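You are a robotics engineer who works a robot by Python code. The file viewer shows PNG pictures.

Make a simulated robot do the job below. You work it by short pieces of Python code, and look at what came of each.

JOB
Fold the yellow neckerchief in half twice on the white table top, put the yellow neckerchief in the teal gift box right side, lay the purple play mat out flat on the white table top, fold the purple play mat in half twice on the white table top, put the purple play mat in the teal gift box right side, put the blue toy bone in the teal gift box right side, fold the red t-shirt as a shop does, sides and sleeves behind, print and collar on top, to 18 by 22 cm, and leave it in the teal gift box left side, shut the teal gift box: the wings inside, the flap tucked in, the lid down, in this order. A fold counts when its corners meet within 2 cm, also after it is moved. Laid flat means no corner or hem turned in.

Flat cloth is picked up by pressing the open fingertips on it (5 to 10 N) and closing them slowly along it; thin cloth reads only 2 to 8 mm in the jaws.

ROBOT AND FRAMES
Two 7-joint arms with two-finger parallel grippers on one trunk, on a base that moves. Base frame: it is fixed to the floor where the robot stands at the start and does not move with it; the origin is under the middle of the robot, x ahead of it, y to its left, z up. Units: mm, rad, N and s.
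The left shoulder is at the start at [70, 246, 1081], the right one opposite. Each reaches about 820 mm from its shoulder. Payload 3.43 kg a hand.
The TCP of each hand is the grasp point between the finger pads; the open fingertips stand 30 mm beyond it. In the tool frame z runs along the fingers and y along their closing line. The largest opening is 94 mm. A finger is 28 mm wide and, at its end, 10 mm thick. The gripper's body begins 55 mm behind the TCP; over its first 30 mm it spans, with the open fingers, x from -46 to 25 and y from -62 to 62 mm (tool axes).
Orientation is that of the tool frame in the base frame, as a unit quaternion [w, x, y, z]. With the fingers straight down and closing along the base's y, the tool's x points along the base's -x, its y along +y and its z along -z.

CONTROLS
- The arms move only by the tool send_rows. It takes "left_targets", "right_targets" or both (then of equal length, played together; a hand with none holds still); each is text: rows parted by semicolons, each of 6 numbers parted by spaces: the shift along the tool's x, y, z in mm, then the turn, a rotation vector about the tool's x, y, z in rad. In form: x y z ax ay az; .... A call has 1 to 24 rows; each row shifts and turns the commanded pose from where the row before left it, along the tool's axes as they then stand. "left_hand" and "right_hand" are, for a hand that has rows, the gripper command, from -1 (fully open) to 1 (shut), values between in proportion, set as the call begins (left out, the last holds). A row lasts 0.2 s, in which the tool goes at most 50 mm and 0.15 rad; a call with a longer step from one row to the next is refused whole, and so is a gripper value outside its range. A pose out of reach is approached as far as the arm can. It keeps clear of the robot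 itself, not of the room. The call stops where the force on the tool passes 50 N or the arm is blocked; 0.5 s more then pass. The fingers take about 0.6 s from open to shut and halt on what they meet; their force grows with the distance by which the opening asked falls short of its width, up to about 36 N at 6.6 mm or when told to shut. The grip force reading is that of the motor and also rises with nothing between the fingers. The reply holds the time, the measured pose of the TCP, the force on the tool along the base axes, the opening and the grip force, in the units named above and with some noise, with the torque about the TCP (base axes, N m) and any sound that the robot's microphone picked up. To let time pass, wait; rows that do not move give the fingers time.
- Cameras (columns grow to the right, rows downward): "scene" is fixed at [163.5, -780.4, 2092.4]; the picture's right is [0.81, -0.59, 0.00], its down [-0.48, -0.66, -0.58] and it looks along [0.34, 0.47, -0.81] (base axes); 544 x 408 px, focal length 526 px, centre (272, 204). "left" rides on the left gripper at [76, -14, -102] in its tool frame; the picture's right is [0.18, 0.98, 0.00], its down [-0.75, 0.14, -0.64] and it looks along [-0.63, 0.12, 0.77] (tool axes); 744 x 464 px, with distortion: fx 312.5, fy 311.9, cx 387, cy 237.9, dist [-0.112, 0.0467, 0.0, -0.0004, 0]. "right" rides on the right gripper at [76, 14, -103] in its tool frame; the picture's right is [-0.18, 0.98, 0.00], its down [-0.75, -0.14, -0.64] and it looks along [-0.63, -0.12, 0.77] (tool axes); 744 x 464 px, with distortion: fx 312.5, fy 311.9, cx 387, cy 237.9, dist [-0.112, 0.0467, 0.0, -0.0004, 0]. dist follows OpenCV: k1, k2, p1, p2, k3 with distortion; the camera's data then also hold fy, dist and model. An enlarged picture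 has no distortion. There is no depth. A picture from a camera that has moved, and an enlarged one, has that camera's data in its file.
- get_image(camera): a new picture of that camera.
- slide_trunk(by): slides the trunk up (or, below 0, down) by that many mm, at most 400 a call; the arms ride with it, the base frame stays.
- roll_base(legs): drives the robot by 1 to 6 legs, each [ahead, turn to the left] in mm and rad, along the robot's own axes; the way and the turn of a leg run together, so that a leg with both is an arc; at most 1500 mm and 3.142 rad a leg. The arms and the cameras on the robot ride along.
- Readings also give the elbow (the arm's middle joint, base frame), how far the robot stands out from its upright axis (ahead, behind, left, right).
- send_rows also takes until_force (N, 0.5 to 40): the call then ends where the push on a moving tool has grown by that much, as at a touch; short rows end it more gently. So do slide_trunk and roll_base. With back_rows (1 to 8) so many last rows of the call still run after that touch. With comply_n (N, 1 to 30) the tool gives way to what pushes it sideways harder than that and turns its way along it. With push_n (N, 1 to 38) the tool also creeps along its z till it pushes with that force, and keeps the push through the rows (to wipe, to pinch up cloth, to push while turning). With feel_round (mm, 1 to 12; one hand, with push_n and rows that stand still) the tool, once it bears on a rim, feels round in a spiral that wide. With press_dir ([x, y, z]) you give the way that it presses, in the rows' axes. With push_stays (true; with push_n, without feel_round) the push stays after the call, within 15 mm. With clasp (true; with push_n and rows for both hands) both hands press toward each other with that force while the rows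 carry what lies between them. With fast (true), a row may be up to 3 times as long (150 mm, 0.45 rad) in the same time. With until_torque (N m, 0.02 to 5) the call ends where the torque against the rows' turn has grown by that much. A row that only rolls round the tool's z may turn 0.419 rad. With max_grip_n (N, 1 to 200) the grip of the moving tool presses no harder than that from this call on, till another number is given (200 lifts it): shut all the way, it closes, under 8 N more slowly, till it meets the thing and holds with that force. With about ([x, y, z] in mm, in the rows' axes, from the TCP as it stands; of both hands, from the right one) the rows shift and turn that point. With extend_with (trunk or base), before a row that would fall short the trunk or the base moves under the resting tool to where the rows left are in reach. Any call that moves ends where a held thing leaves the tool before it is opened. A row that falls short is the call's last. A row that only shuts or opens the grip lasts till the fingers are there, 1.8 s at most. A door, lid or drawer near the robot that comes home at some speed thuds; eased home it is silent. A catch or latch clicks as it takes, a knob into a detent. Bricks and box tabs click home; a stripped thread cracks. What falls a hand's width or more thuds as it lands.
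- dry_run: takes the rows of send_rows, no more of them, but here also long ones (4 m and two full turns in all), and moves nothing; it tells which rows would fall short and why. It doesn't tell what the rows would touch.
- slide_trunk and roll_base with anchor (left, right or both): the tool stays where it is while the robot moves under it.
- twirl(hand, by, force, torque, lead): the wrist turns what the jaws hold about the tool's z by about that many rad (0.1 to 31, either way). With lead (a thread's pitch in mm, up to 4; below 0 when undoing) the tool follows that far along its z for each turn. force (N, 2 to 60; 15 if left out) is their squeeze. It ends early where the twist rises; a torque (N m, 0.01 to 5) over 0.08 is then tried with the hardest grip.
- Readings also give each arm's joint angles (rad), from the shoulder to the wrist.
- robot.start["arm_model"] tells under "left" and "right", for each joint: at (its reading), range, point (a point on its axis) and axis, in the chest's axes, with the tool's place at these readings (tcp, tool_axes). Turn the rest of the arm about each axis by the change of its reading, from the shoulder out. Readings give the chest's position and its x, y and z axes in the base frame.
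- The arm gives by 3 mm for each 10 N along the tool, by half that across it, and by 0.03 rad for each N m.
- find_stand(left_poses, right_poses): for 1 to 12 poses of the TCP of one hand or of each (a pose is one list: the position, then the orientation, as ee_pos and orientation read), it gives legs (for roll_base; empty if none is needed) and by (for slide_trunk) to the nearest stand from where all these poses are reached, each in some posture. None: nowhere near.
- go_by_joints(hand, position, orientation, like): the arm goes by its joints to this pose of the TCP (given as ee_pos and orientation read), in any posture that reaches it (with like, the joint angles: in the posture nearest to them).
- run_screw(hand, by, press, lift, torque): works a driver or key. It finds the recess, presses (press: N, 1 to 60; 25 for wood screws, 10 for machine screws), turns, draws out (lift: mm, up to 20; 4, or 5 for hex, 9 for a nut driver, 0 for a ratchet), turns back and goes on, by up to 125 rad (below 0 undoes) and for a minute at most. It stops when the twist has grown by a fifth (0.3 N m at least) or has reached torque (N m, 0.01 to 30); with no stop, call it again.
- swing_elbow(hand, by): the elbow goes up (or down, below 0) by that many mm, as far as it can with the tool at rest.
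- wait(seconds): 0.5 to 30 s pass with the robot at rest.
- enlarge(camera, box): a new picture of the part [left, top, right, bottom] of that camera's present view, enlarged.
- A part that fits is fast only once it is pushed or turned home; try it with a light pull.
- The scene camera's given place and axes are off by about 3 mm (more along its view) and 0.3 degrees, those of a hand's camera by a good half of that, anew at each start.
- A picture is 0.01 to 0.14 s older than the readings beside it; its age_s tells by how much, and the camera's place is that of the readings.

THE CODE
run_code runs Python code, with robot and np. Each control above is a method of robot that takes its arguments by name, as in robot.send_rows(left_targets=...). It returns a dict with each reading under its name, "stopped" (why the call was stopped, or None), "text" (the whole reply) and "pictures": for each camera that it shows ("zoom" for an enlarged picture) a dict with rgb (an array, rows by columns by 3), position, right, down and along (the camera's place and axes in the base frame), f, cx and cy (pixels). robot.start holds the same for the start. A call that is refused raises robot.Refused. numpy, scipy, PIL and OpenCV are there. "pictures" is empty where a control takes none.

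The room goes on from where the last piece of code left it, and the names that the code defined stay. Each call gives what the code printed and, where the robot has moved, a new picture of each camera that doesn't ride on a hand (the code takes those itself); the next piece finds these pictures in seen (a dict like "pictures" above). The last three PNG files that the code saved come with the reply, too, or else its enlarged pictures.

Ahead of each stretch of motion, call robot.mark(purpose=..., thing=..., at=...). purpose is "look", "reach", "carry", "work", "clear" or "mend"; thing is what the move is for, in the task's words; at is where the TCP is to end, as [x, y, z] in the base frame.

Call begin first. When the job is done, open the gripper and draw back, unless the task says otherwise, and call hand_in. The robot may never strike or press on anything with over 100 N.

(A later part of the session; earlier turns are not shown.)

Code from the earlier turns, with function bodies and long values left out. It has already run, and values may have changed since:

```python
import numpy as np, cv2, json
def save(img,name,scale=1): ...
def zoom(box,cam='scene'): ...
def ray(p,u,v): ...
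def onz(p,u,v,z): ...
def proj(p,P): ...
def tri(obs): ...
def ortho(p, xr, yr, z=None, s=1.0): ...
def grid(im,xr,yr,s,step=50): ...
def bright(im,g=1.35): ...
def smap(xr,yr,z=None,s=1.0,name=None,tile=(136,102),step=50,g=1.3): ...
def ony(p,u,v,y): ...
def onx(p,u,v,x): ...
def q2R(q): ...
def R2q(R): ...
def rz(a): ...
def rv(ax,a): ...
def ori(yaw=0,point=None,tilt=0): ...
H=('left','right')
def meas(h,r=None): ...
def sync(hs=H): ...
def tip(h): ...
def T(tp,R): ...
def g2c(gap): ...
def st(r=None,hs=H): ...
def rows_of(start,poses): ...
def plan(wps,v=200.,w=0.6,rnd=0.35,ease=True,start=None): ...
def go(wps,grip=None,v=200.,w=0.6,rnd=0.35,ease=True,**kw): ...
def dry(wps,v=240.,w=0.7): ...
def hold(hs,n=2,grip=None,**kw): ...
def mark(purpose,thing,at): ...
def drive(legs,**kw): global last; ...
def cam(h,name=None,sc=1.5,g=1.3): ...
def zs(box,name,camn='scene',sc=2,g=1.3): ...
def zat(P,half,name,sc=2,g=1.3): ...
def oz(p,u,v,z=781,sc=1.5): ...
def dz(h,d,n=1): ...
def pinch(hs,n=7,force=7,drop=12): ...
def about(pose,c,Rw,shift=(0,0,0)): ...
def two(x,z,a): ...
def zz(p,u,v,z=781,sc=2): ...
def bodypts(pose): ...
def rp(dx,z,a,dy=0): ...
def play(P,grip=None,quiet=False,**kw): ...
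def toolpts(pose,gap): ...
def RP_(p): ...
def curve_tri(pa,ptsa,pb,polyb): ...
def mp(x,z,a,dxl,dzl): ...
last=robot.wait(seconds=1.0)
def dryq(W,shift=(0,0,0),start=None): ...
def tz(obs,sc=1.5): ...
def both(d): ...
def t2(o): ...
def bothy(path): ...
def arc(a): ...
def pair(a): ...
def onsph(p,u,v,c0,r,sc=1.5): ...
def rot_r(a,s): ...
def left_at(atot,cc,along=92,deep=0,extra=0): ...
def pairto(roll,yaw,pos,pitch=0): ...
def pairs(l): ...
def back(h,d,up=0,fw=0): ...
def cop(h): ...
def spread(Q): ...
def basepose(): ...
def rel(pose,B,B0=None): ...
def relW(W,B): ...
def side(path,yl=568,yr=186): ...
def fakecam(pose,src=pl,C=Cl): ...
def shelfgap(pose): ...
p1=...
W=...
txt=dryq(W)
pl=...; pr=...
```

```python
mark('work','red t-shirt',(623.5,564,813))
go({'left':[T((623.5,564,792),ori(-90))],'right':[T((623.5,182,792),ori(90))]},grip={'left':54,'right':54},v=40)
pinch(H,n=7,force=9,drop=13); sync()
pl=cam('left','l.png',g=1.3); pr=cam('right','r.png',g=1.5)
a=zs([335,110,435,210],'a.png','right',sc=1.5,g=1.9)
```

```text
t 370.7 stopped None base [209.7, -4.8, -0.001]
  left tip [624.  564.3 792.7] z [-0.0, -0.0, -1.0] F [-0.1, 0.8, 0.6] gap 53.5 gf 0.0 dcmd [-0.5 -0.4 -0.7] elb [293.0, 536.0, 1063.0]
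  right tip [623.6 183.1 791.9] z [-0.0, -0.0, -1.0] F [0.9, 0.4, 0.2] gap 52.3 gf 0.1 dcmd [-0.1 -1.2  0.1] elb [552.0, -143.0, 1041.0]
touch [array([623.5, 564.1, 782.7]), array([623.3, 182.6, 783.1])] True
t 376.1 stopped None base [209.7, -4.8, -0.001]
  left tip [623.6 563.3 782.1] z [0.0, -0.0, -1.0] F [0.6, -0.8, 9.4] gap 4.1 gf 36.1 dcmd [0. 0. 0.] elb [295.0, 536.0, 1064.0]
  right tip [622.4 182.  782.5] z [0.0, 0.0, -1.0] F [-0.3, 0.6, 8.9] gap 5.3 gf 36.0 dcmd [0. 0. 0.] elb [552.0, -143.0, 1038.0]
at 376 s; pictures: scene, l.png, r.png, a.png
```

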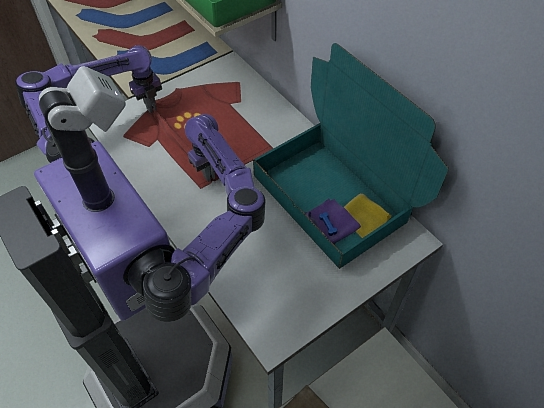

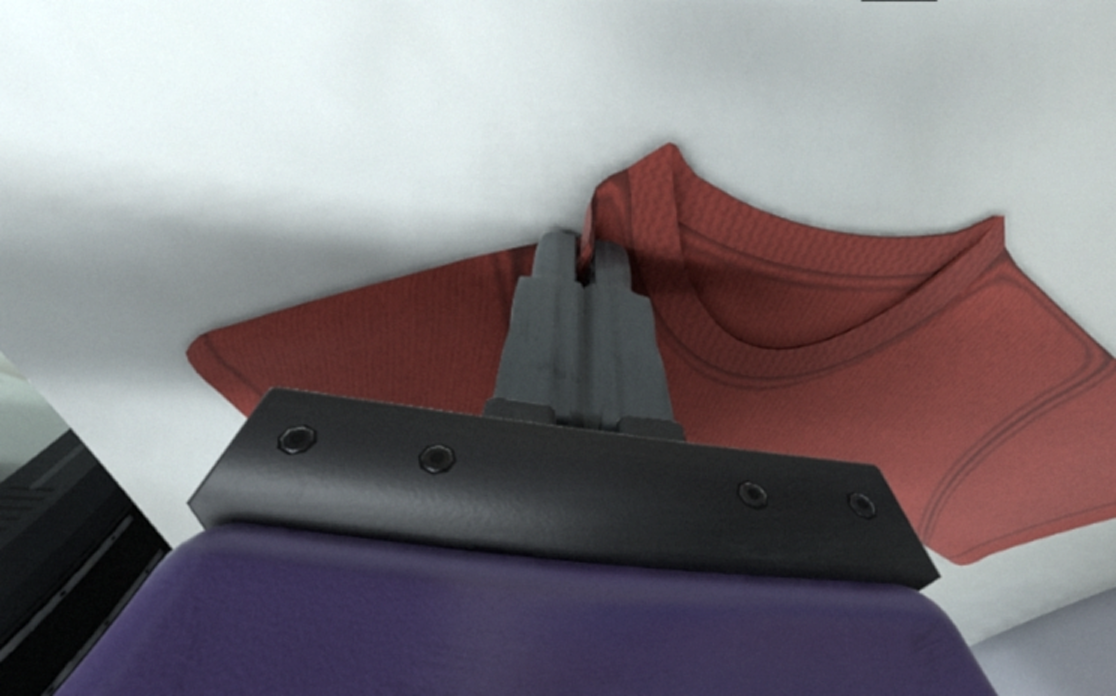

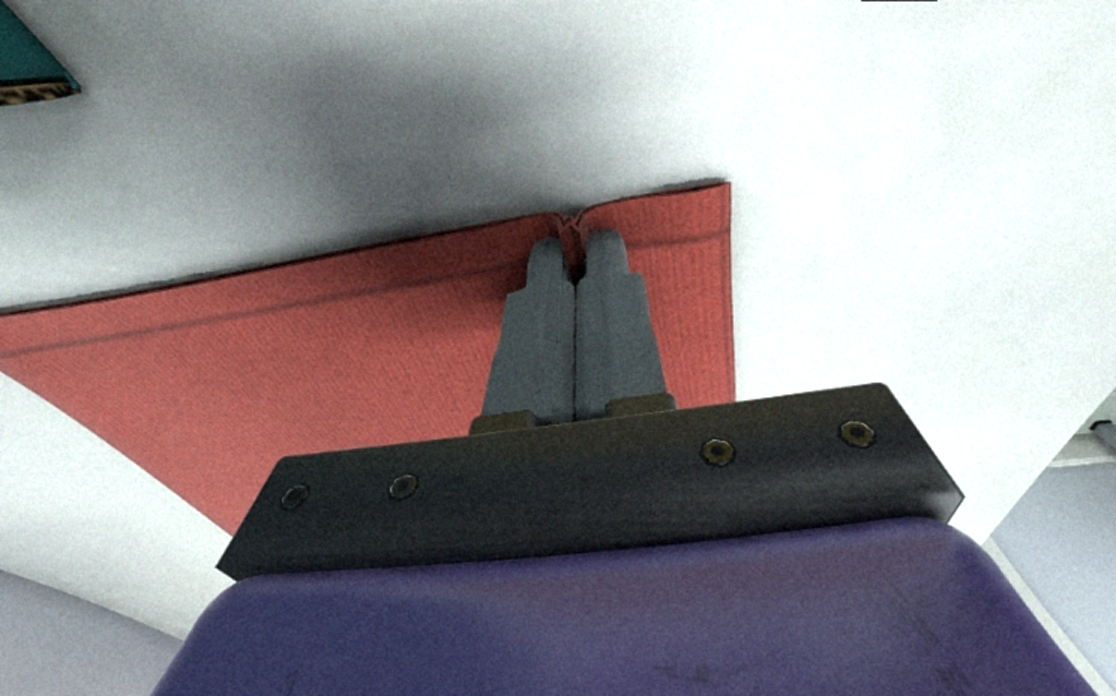

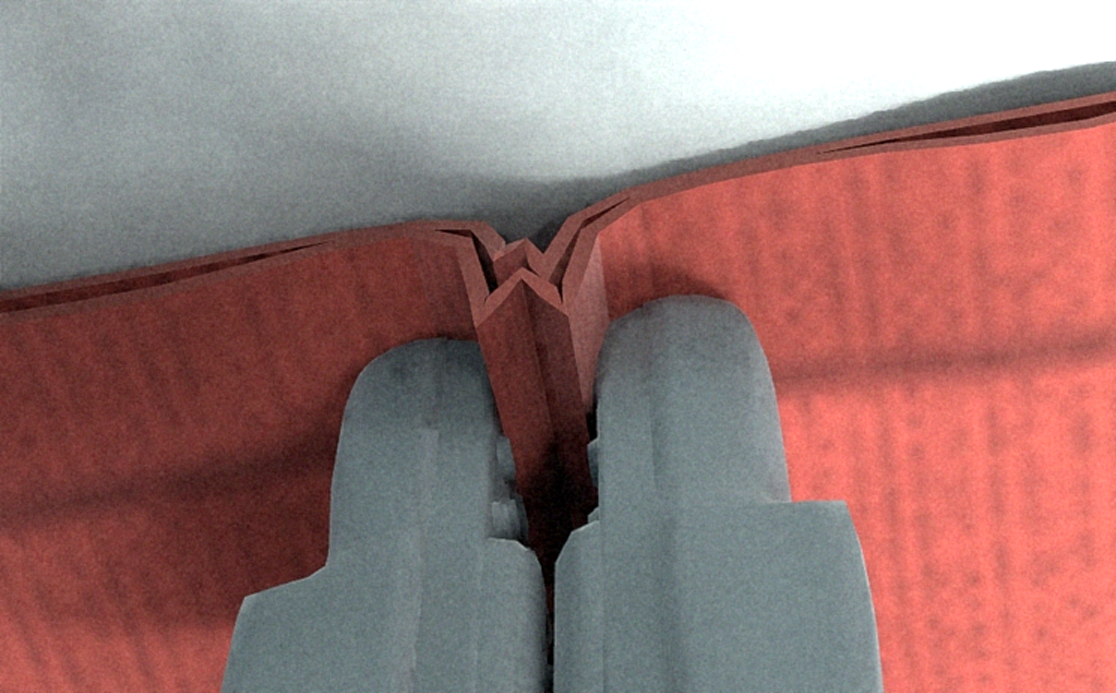

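```python
mark('work','red t-shirt',(800,568,962))
W=side([(632,800,2),(690,852,16)],566.5,178.5)
print(dryq(W)); go(W,v=[50,90],w=0.4)
pr=cam('right','r.png',g=1.5); pl=cam('left','l.png',g=1.3)
```

```text
every row is in reach
t 378.1 stopped None base [209.7, -4.8, -0.001]
  left tip [690.5 567.3 847.7] z [0.27, 0.0, -0.96] F [-0.8, -0.9, 0.1] gap 4.1 gf 35.9 dcmd [-0.8 -0.7  4.2] elb [297.0, 536.0, 1068.0]
  right tip [691.3 179.1 848. ] z [0.27, -0.0, -0.96] F [0.1, 2.1, 0.1] gap 5.0 gf 35.9 dcmd [-1.5 -0.7  3.9] elb [557.0, -147.0, 1082.0]
at 378 s; pictures: scene, r.png, l.png
```

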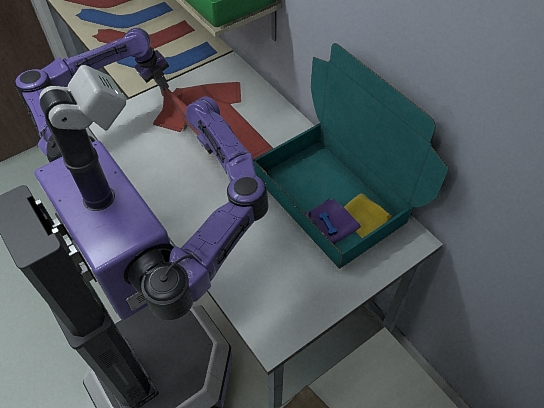

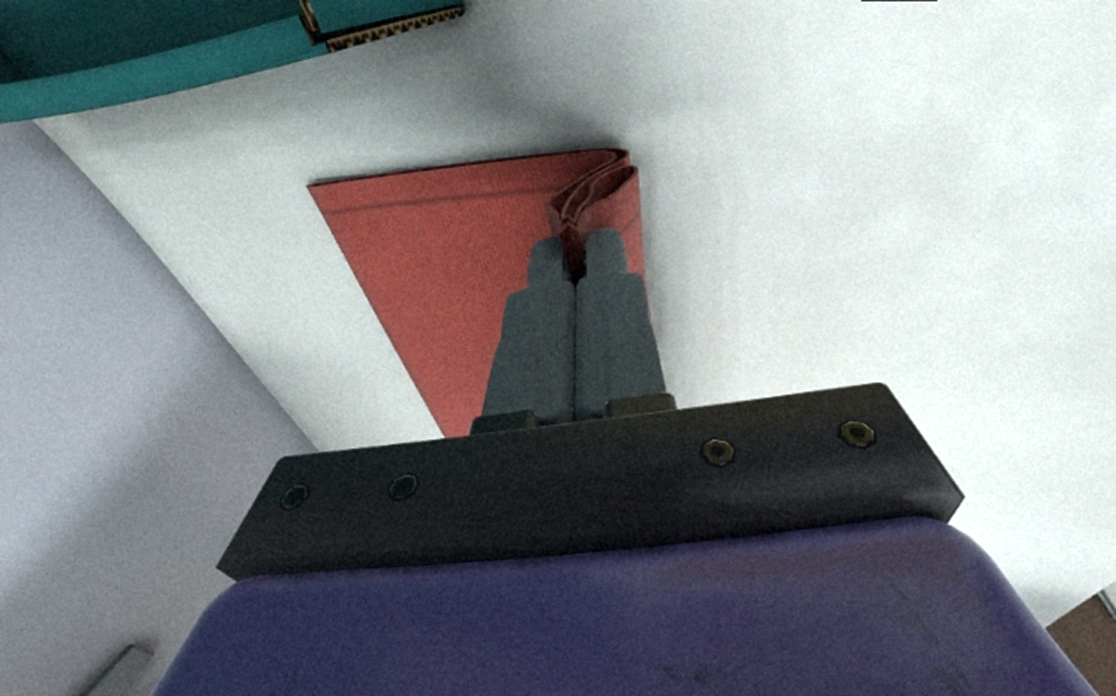

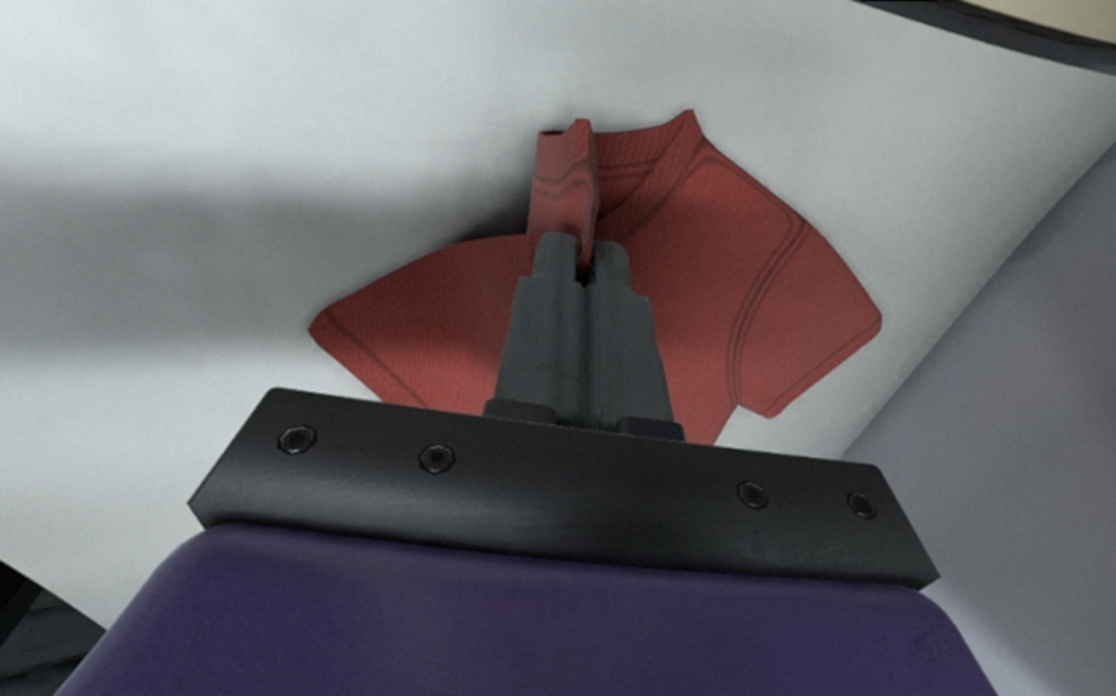

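```python
W=side([(745,903,29),(790,945,40)],567,178)
print(dryq(W),[round(shelfgap(q)) for q in W['left']]); go(W,v=90,w=0.4)
pr=cam('right','r.png',g=1.5); pl=cam('left','l.png',g=1.3)
b=zat((780,450,860),50,'b.png',sc=2,g=1.5)
```

```text
every row is in reach [87, 45]
t 380.3 stopped None base [209.7, -4.8, -0.001]
  left tip [791.2 568.2 939.5] z [0.64, 0.0, -0.77] F [-0.9, -2.5, 1.8] gap 4.1 gf 36.1 dcmd [-1.4 -1.2  5.4] elb [317.0, 535.0, 1087.0]
  right tip [791.2 179.2 940.9] z [0.64, -0.0, -0.77] F [-1.1, 4.1, 0.5] gap 4.8 gf 36.3 dcmd [-1.4 -1.3  4. ] elb [551.0, -141.0, 1122.0]
!! ['left'] None ['chest position: [213.3, 0.1, 1081.2]', 'chest axes: [[1.0, -0.0004, -0.0002], [0.0004, 1.0, -0.0002], [0.0002, 0.0002, 1.0]]']
at 381 s; pictures: scene, r.png, l.png, b.png
```

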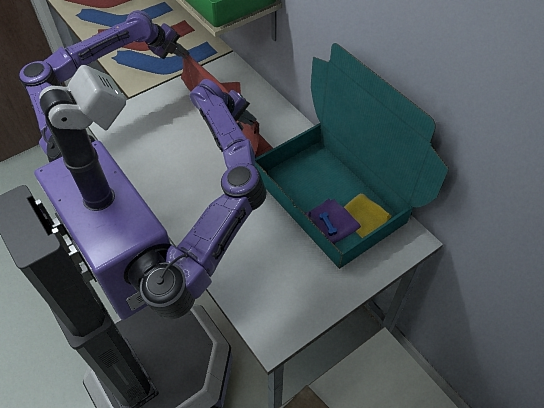

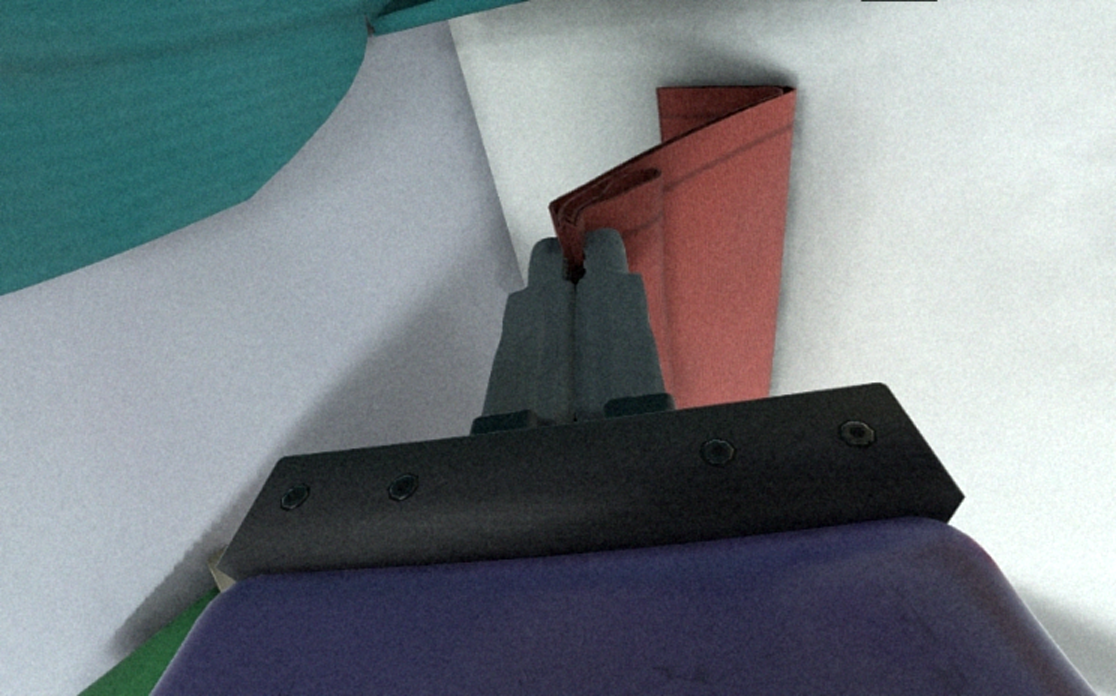

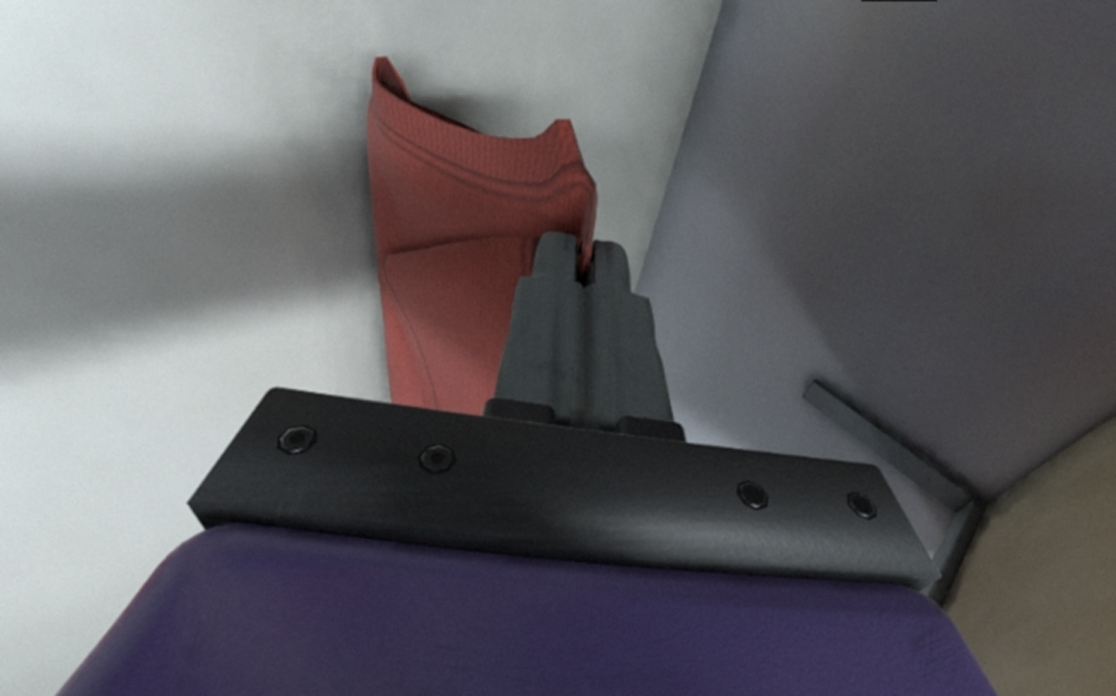

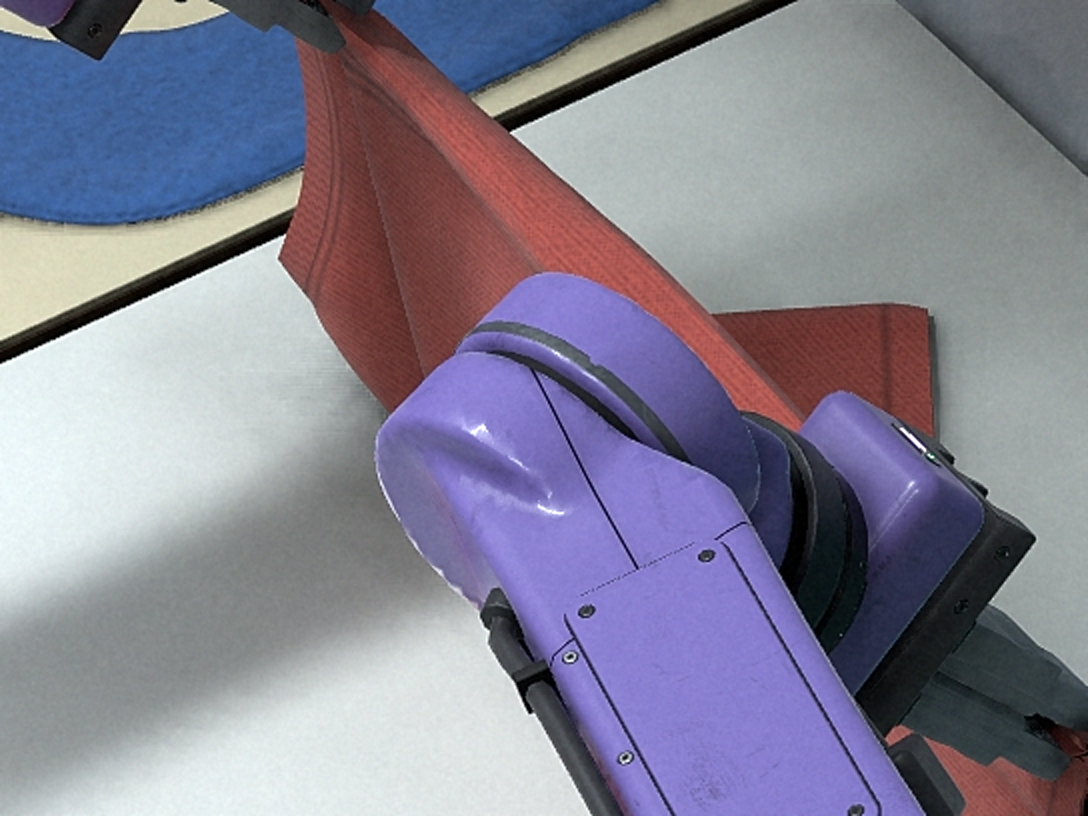

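```python
print(tip('left'),tip('right'),basepose())
p1=zat((720,380,850),110,'a.png')
pl=cam('left','l.png'); pr=cam('right','r.png')
W=side([(755,905,40),(640,800,28),(510,795,24)],567,178)
print(dryq(W))
print(last['text'])
```

```text
[791.2 568.2 939.5] [791.2 179.2 940.9] [213.3   0.1  -0. ]
every row is in reach
t: 380.3
left_ee_pos: [772.1, 568.2, 962.6]
left_orientation: [0.239, 0.666, 0.665, 0.24]
left_wrist_force: [-0.9, -2.5, 1.8]
left_moment: [0.07, 0.14, 0.02]
left_finger_gap: 4.1
left_finger_force: 36.1
left_joint angles: [2.304, 1.55, 0.902, 1.545, -1.253, -1.107, -1.283]
left_elbow: [317.0, 535.0, 1087.0]
right_ee_pos: [772.1, 179.3, 964.0]
right_orientation: [-0.237, 0.666, -0.665, 0.241]
right_wrist_force: [-1.1, 4.1, 0.5]
right_moment: [-0.21, 0.0, -0.2]
right_finger_gap: 4.8
right_finger_force: 36.3
right_joint angles: [1.733, -0.271, 1.473, 1.098, -1.545, -1.674, 0.368]
right_elbow: [551.0, -141.0, 1122.0]
left joints allow a turn about the tool's z of: [1.571, -4.189]
right joints allow a turn about the tool's z of: [2.618, -3.316]
trunk travel left (down, up): [-661.0, 179.0]
robot x, y, heading: [209.7, -4.8, -0.001]
stands out: [590.0, 270.0, 670.0, 310.0]
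chest position: [213.3, 0.1, 1081.2]
chest axes: [[1.0, -0.0004, -0.0002], [0.0004, 1.0, -0.0002], [0.0002, 0.0002, 1.0]]
at 381 s; pictures: scene, a.png, l.png, r.png
```

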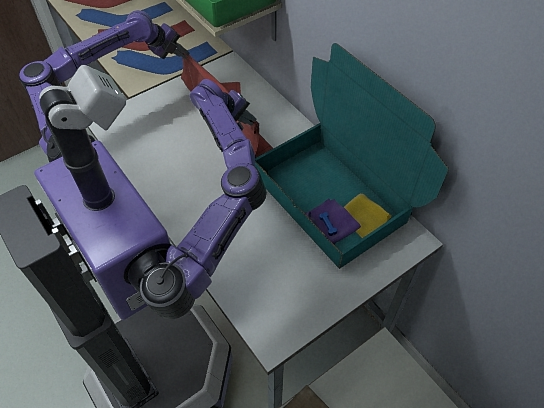

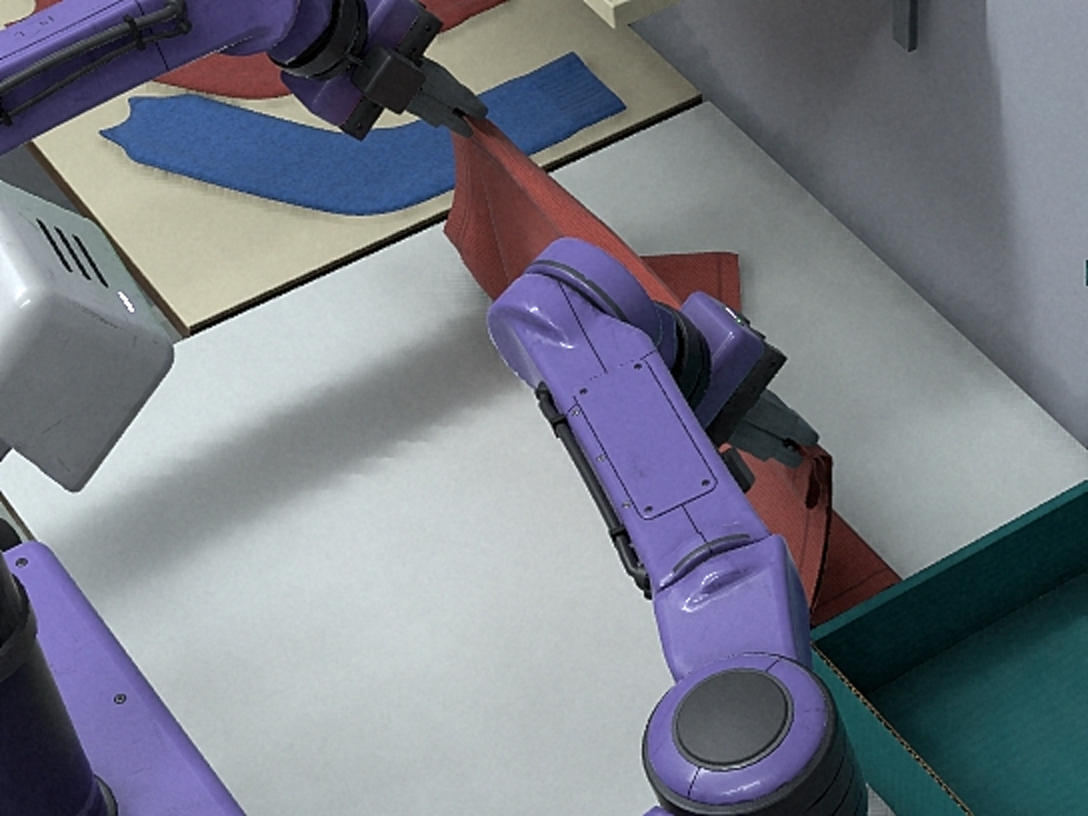

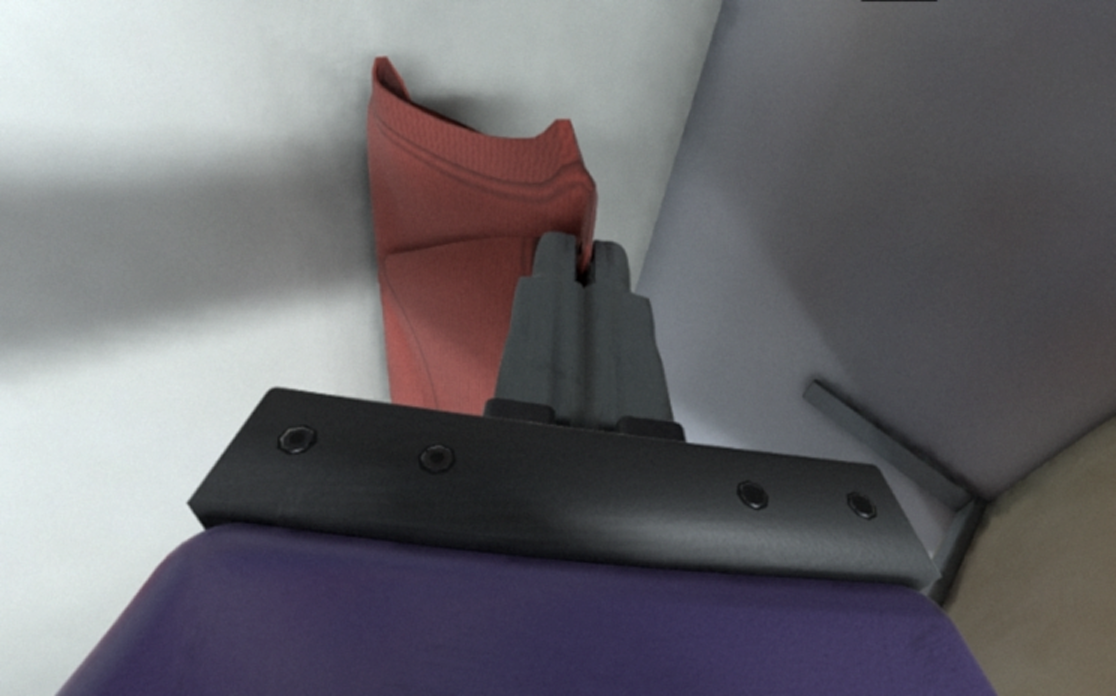

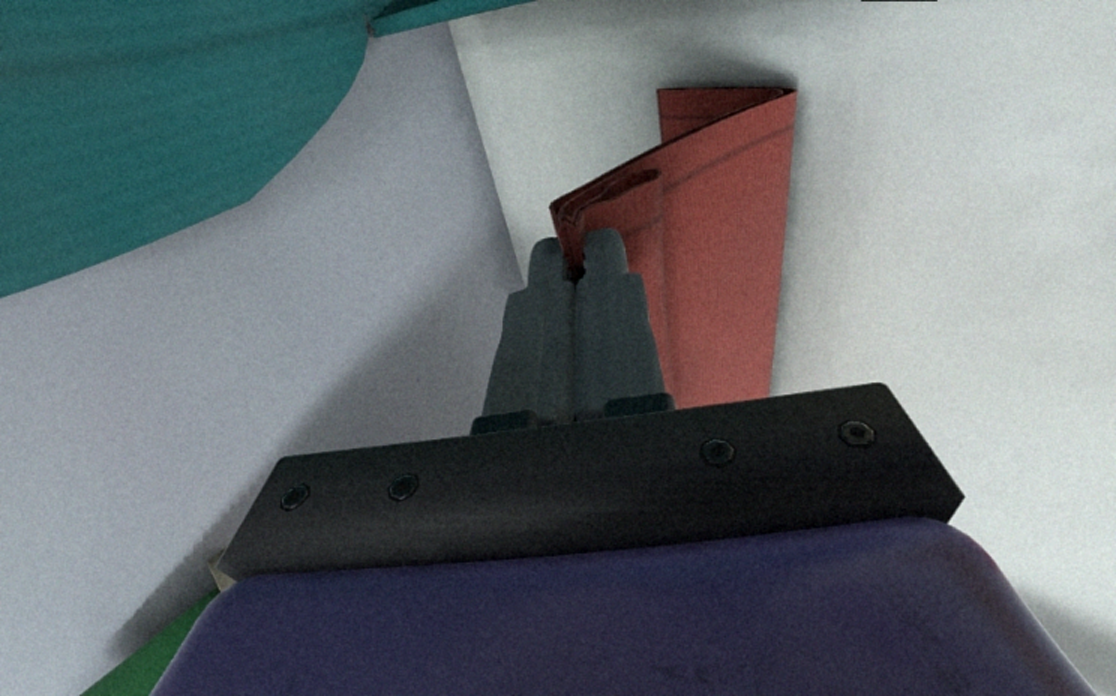

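```python
mark('work','red t-shirt: fold the near side and sleeve behind',[510,372,795])
W=side([(748,916,40),(700,872,35)],567,179.5)
print(dryq(W))
r=go(W,v=90)
p1=zat((680,400,830),100,'a.png')
pl=cam('left','l.png'); pr=cam('right','r.png')
```

```text
every row is in reach
t 383.2 stopped None base [209.7, -4.8, -0.001]
  left tip [700.  566.7 871.3] z [0.57, -0.0, -0.82] F [-0.7, -1.9, 1.3] gap 4.1 gf 35.5 dcmd [-0.   0.2  0.7] elb [241.0, 528.0, 1024.0]
  right tip [700.7 179.9 870.8] z [0.58, -0.0, -0.82] F [-0.4, 2.7, 0.7] gap 4.8 gf 35.8 dcmd [-0.6 -0.5  1.3] elb [557.0, -151.0, 1105.0]
at 383 s; pictures: scene, a.png, l.png, r.png
```

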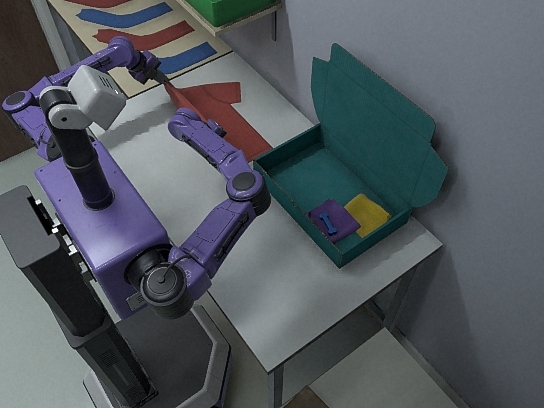

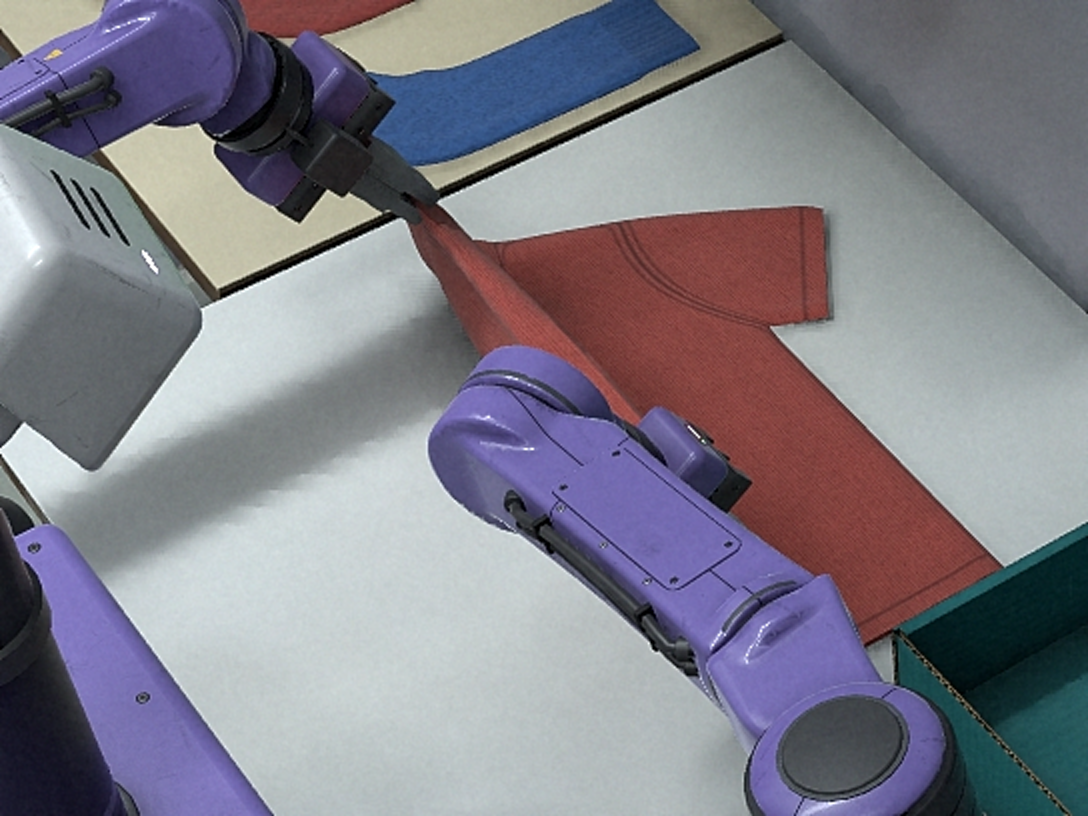

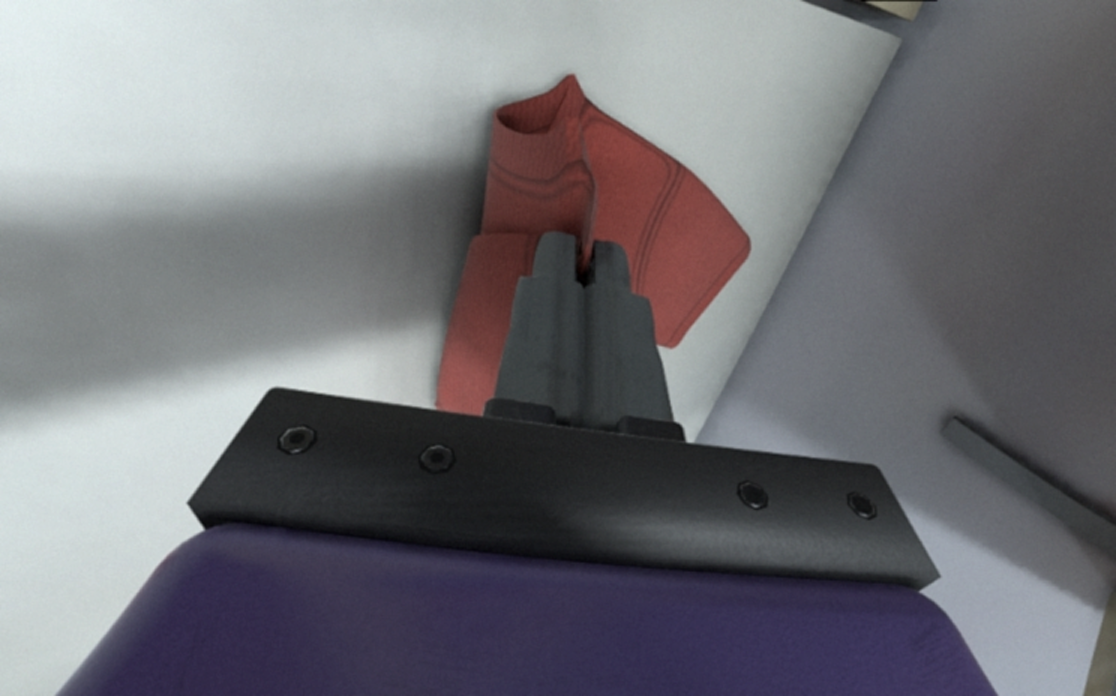

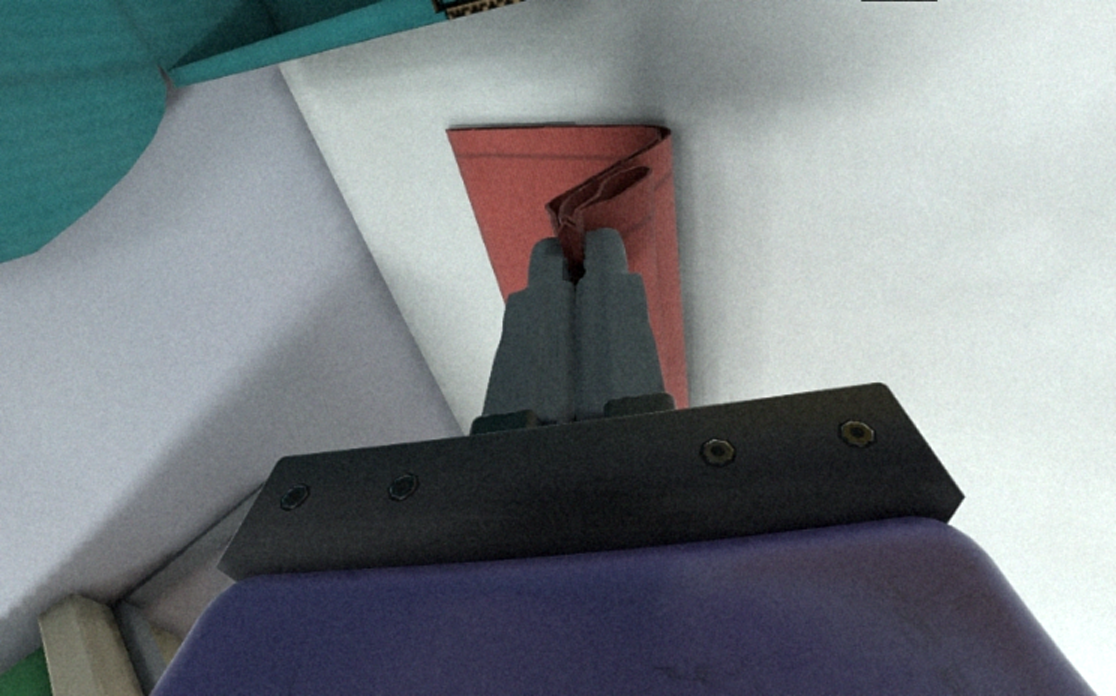

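```python
W=side([(636,806,29),(512,795,25)],567,179.5)
print(dryq(W))
r=go(W,v=110)
p1=zat((600,400,790),100,'a.png')
pl=cam('left','l.png'); pr=cam('right','r.png')
```

```text
every row is in reach
t 386.2 stopped None base [209.7, -4.8, -0.001]
  left tip [511.8 565.7 794.4] z [0.43, 0.0, -0.9] F [-0.3, -0.9, 1.6] gap 4.1 gf 35.9 dcmd [0.3 1.3 0.7] elb [102.0, 452.0, 985.0]
  right tip [513.  179.8 793.2] z [0.43, -0.0, -0.9] F [-0.2, 2.5, 1.1] gap 4.8 gf 35.4 dcmd [-0.8 -0.3  1.9] elb [543.0, -117.0, 1090.0]
at 387 s; pictures: scene, a.png, l.png, r.png
```

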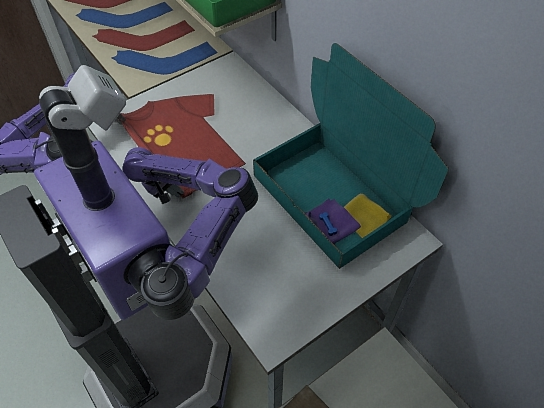

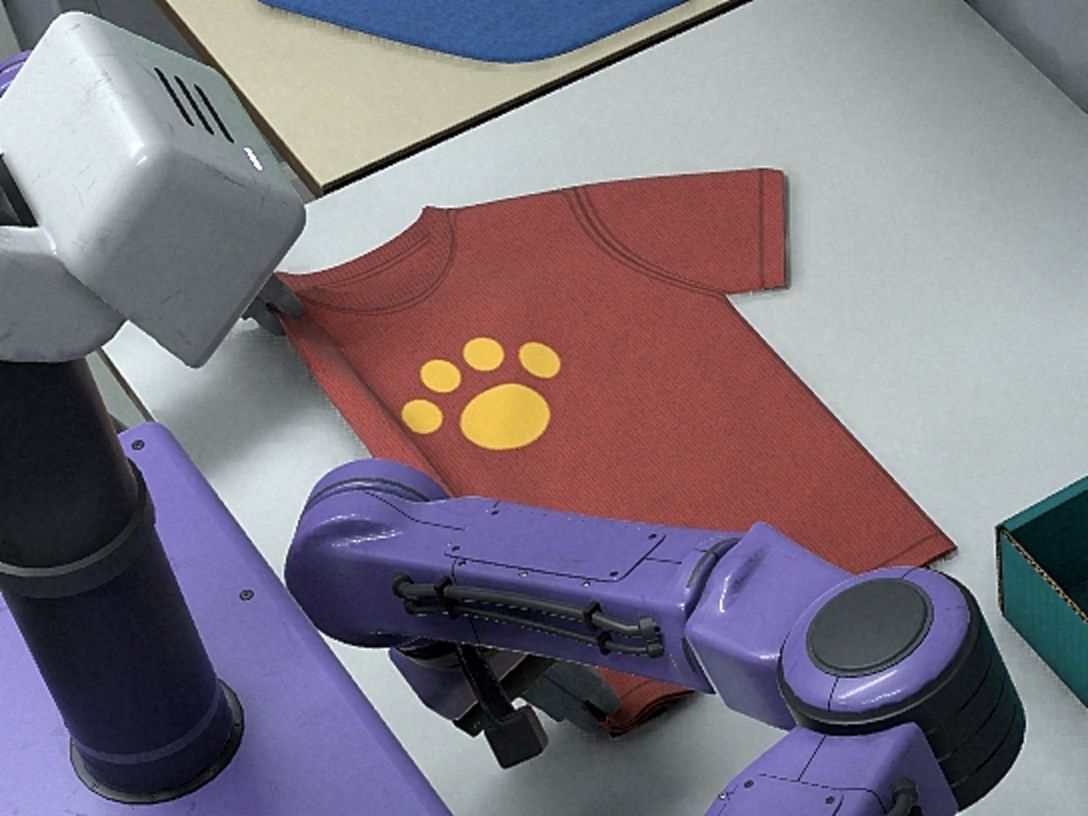

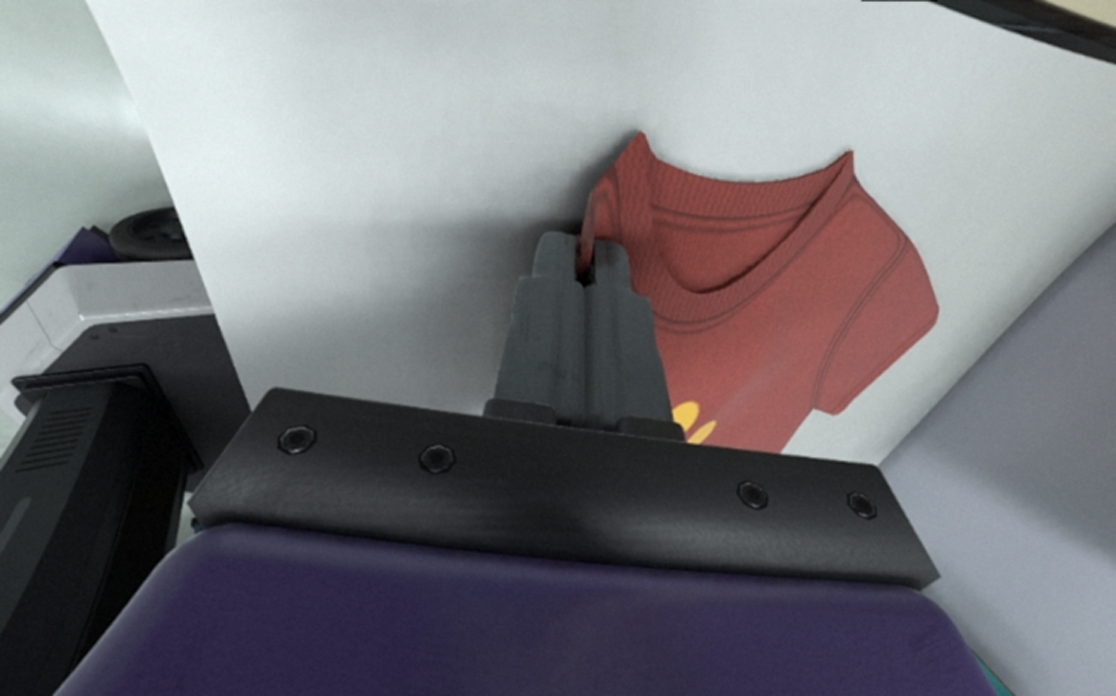

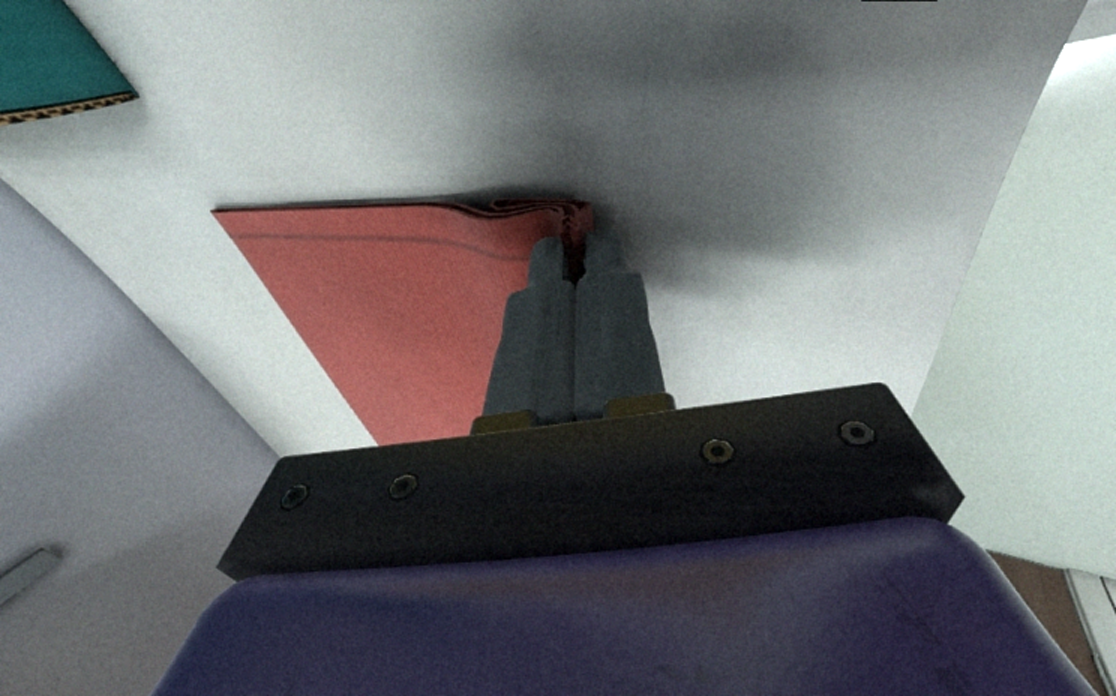

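```python
mark('clear','red t-shirt',[480,372,850])
hold(H,3,grip={'left':20,'right':20})
W=side([(492,799,25),(474,812,22),(478,850,12)],567,179.5)
print(dryq(W))
r=go(W,v=110)
p1=zat((600,400,790),100,'a.png')
pl=cam('left','l.png'); pr=cam('right','r.png')
```

```text
t 387.7 stopped None base [209.7, -4.8, -0.001]
  left tip [511.9 566.  793.9] z [0.43, 0.0, -0.9] F [0.0, 0.1, 1.7] gap 19.9 gf 0.1 dcmd [0.2 1.  1.2] elb [102.0, 453.0, 985.0]
  right tip [513.1 180.4 792.9] z [0.43, -0.0, -0.9] F [-0.5, 1.4, 1.0] gap 19.7 gf 0.0 dcmd [-0.9 -0.9  2.2] elb [543.0, -116.0, 1089.0]
right hand would fall short: row 2 (row 2: the arm would meet the robot's body; short by 7.0 mm and 0.017 rad; another posture of the arm reaches the last pose; with extend_with the robot looks for a place from which the rows are in reach)
t 389.4 stopped None base [209.7, -4.8, -0.001]
  left tip [477.6 565.9 848.8] z [0.21, -0.0, -0.98] F [-0.5, -0.2, 0.4] gap 19.9 gf 0.1 dcmd [0.6 1.1 1.2] elb [107.0, 477.0, 1065.0]
  right tip [478.4 180.2 848.3] z [0.21, 0.01, -0.98] F [0.4, 0.7, 0.3] gap 19.7 gf 0.1 dcmd [-0.3 -0.5  1.7] elb [550.0, -133.0, 1102.0]
at 389 s; pictures: scene, a.png, l.png, r.png
```

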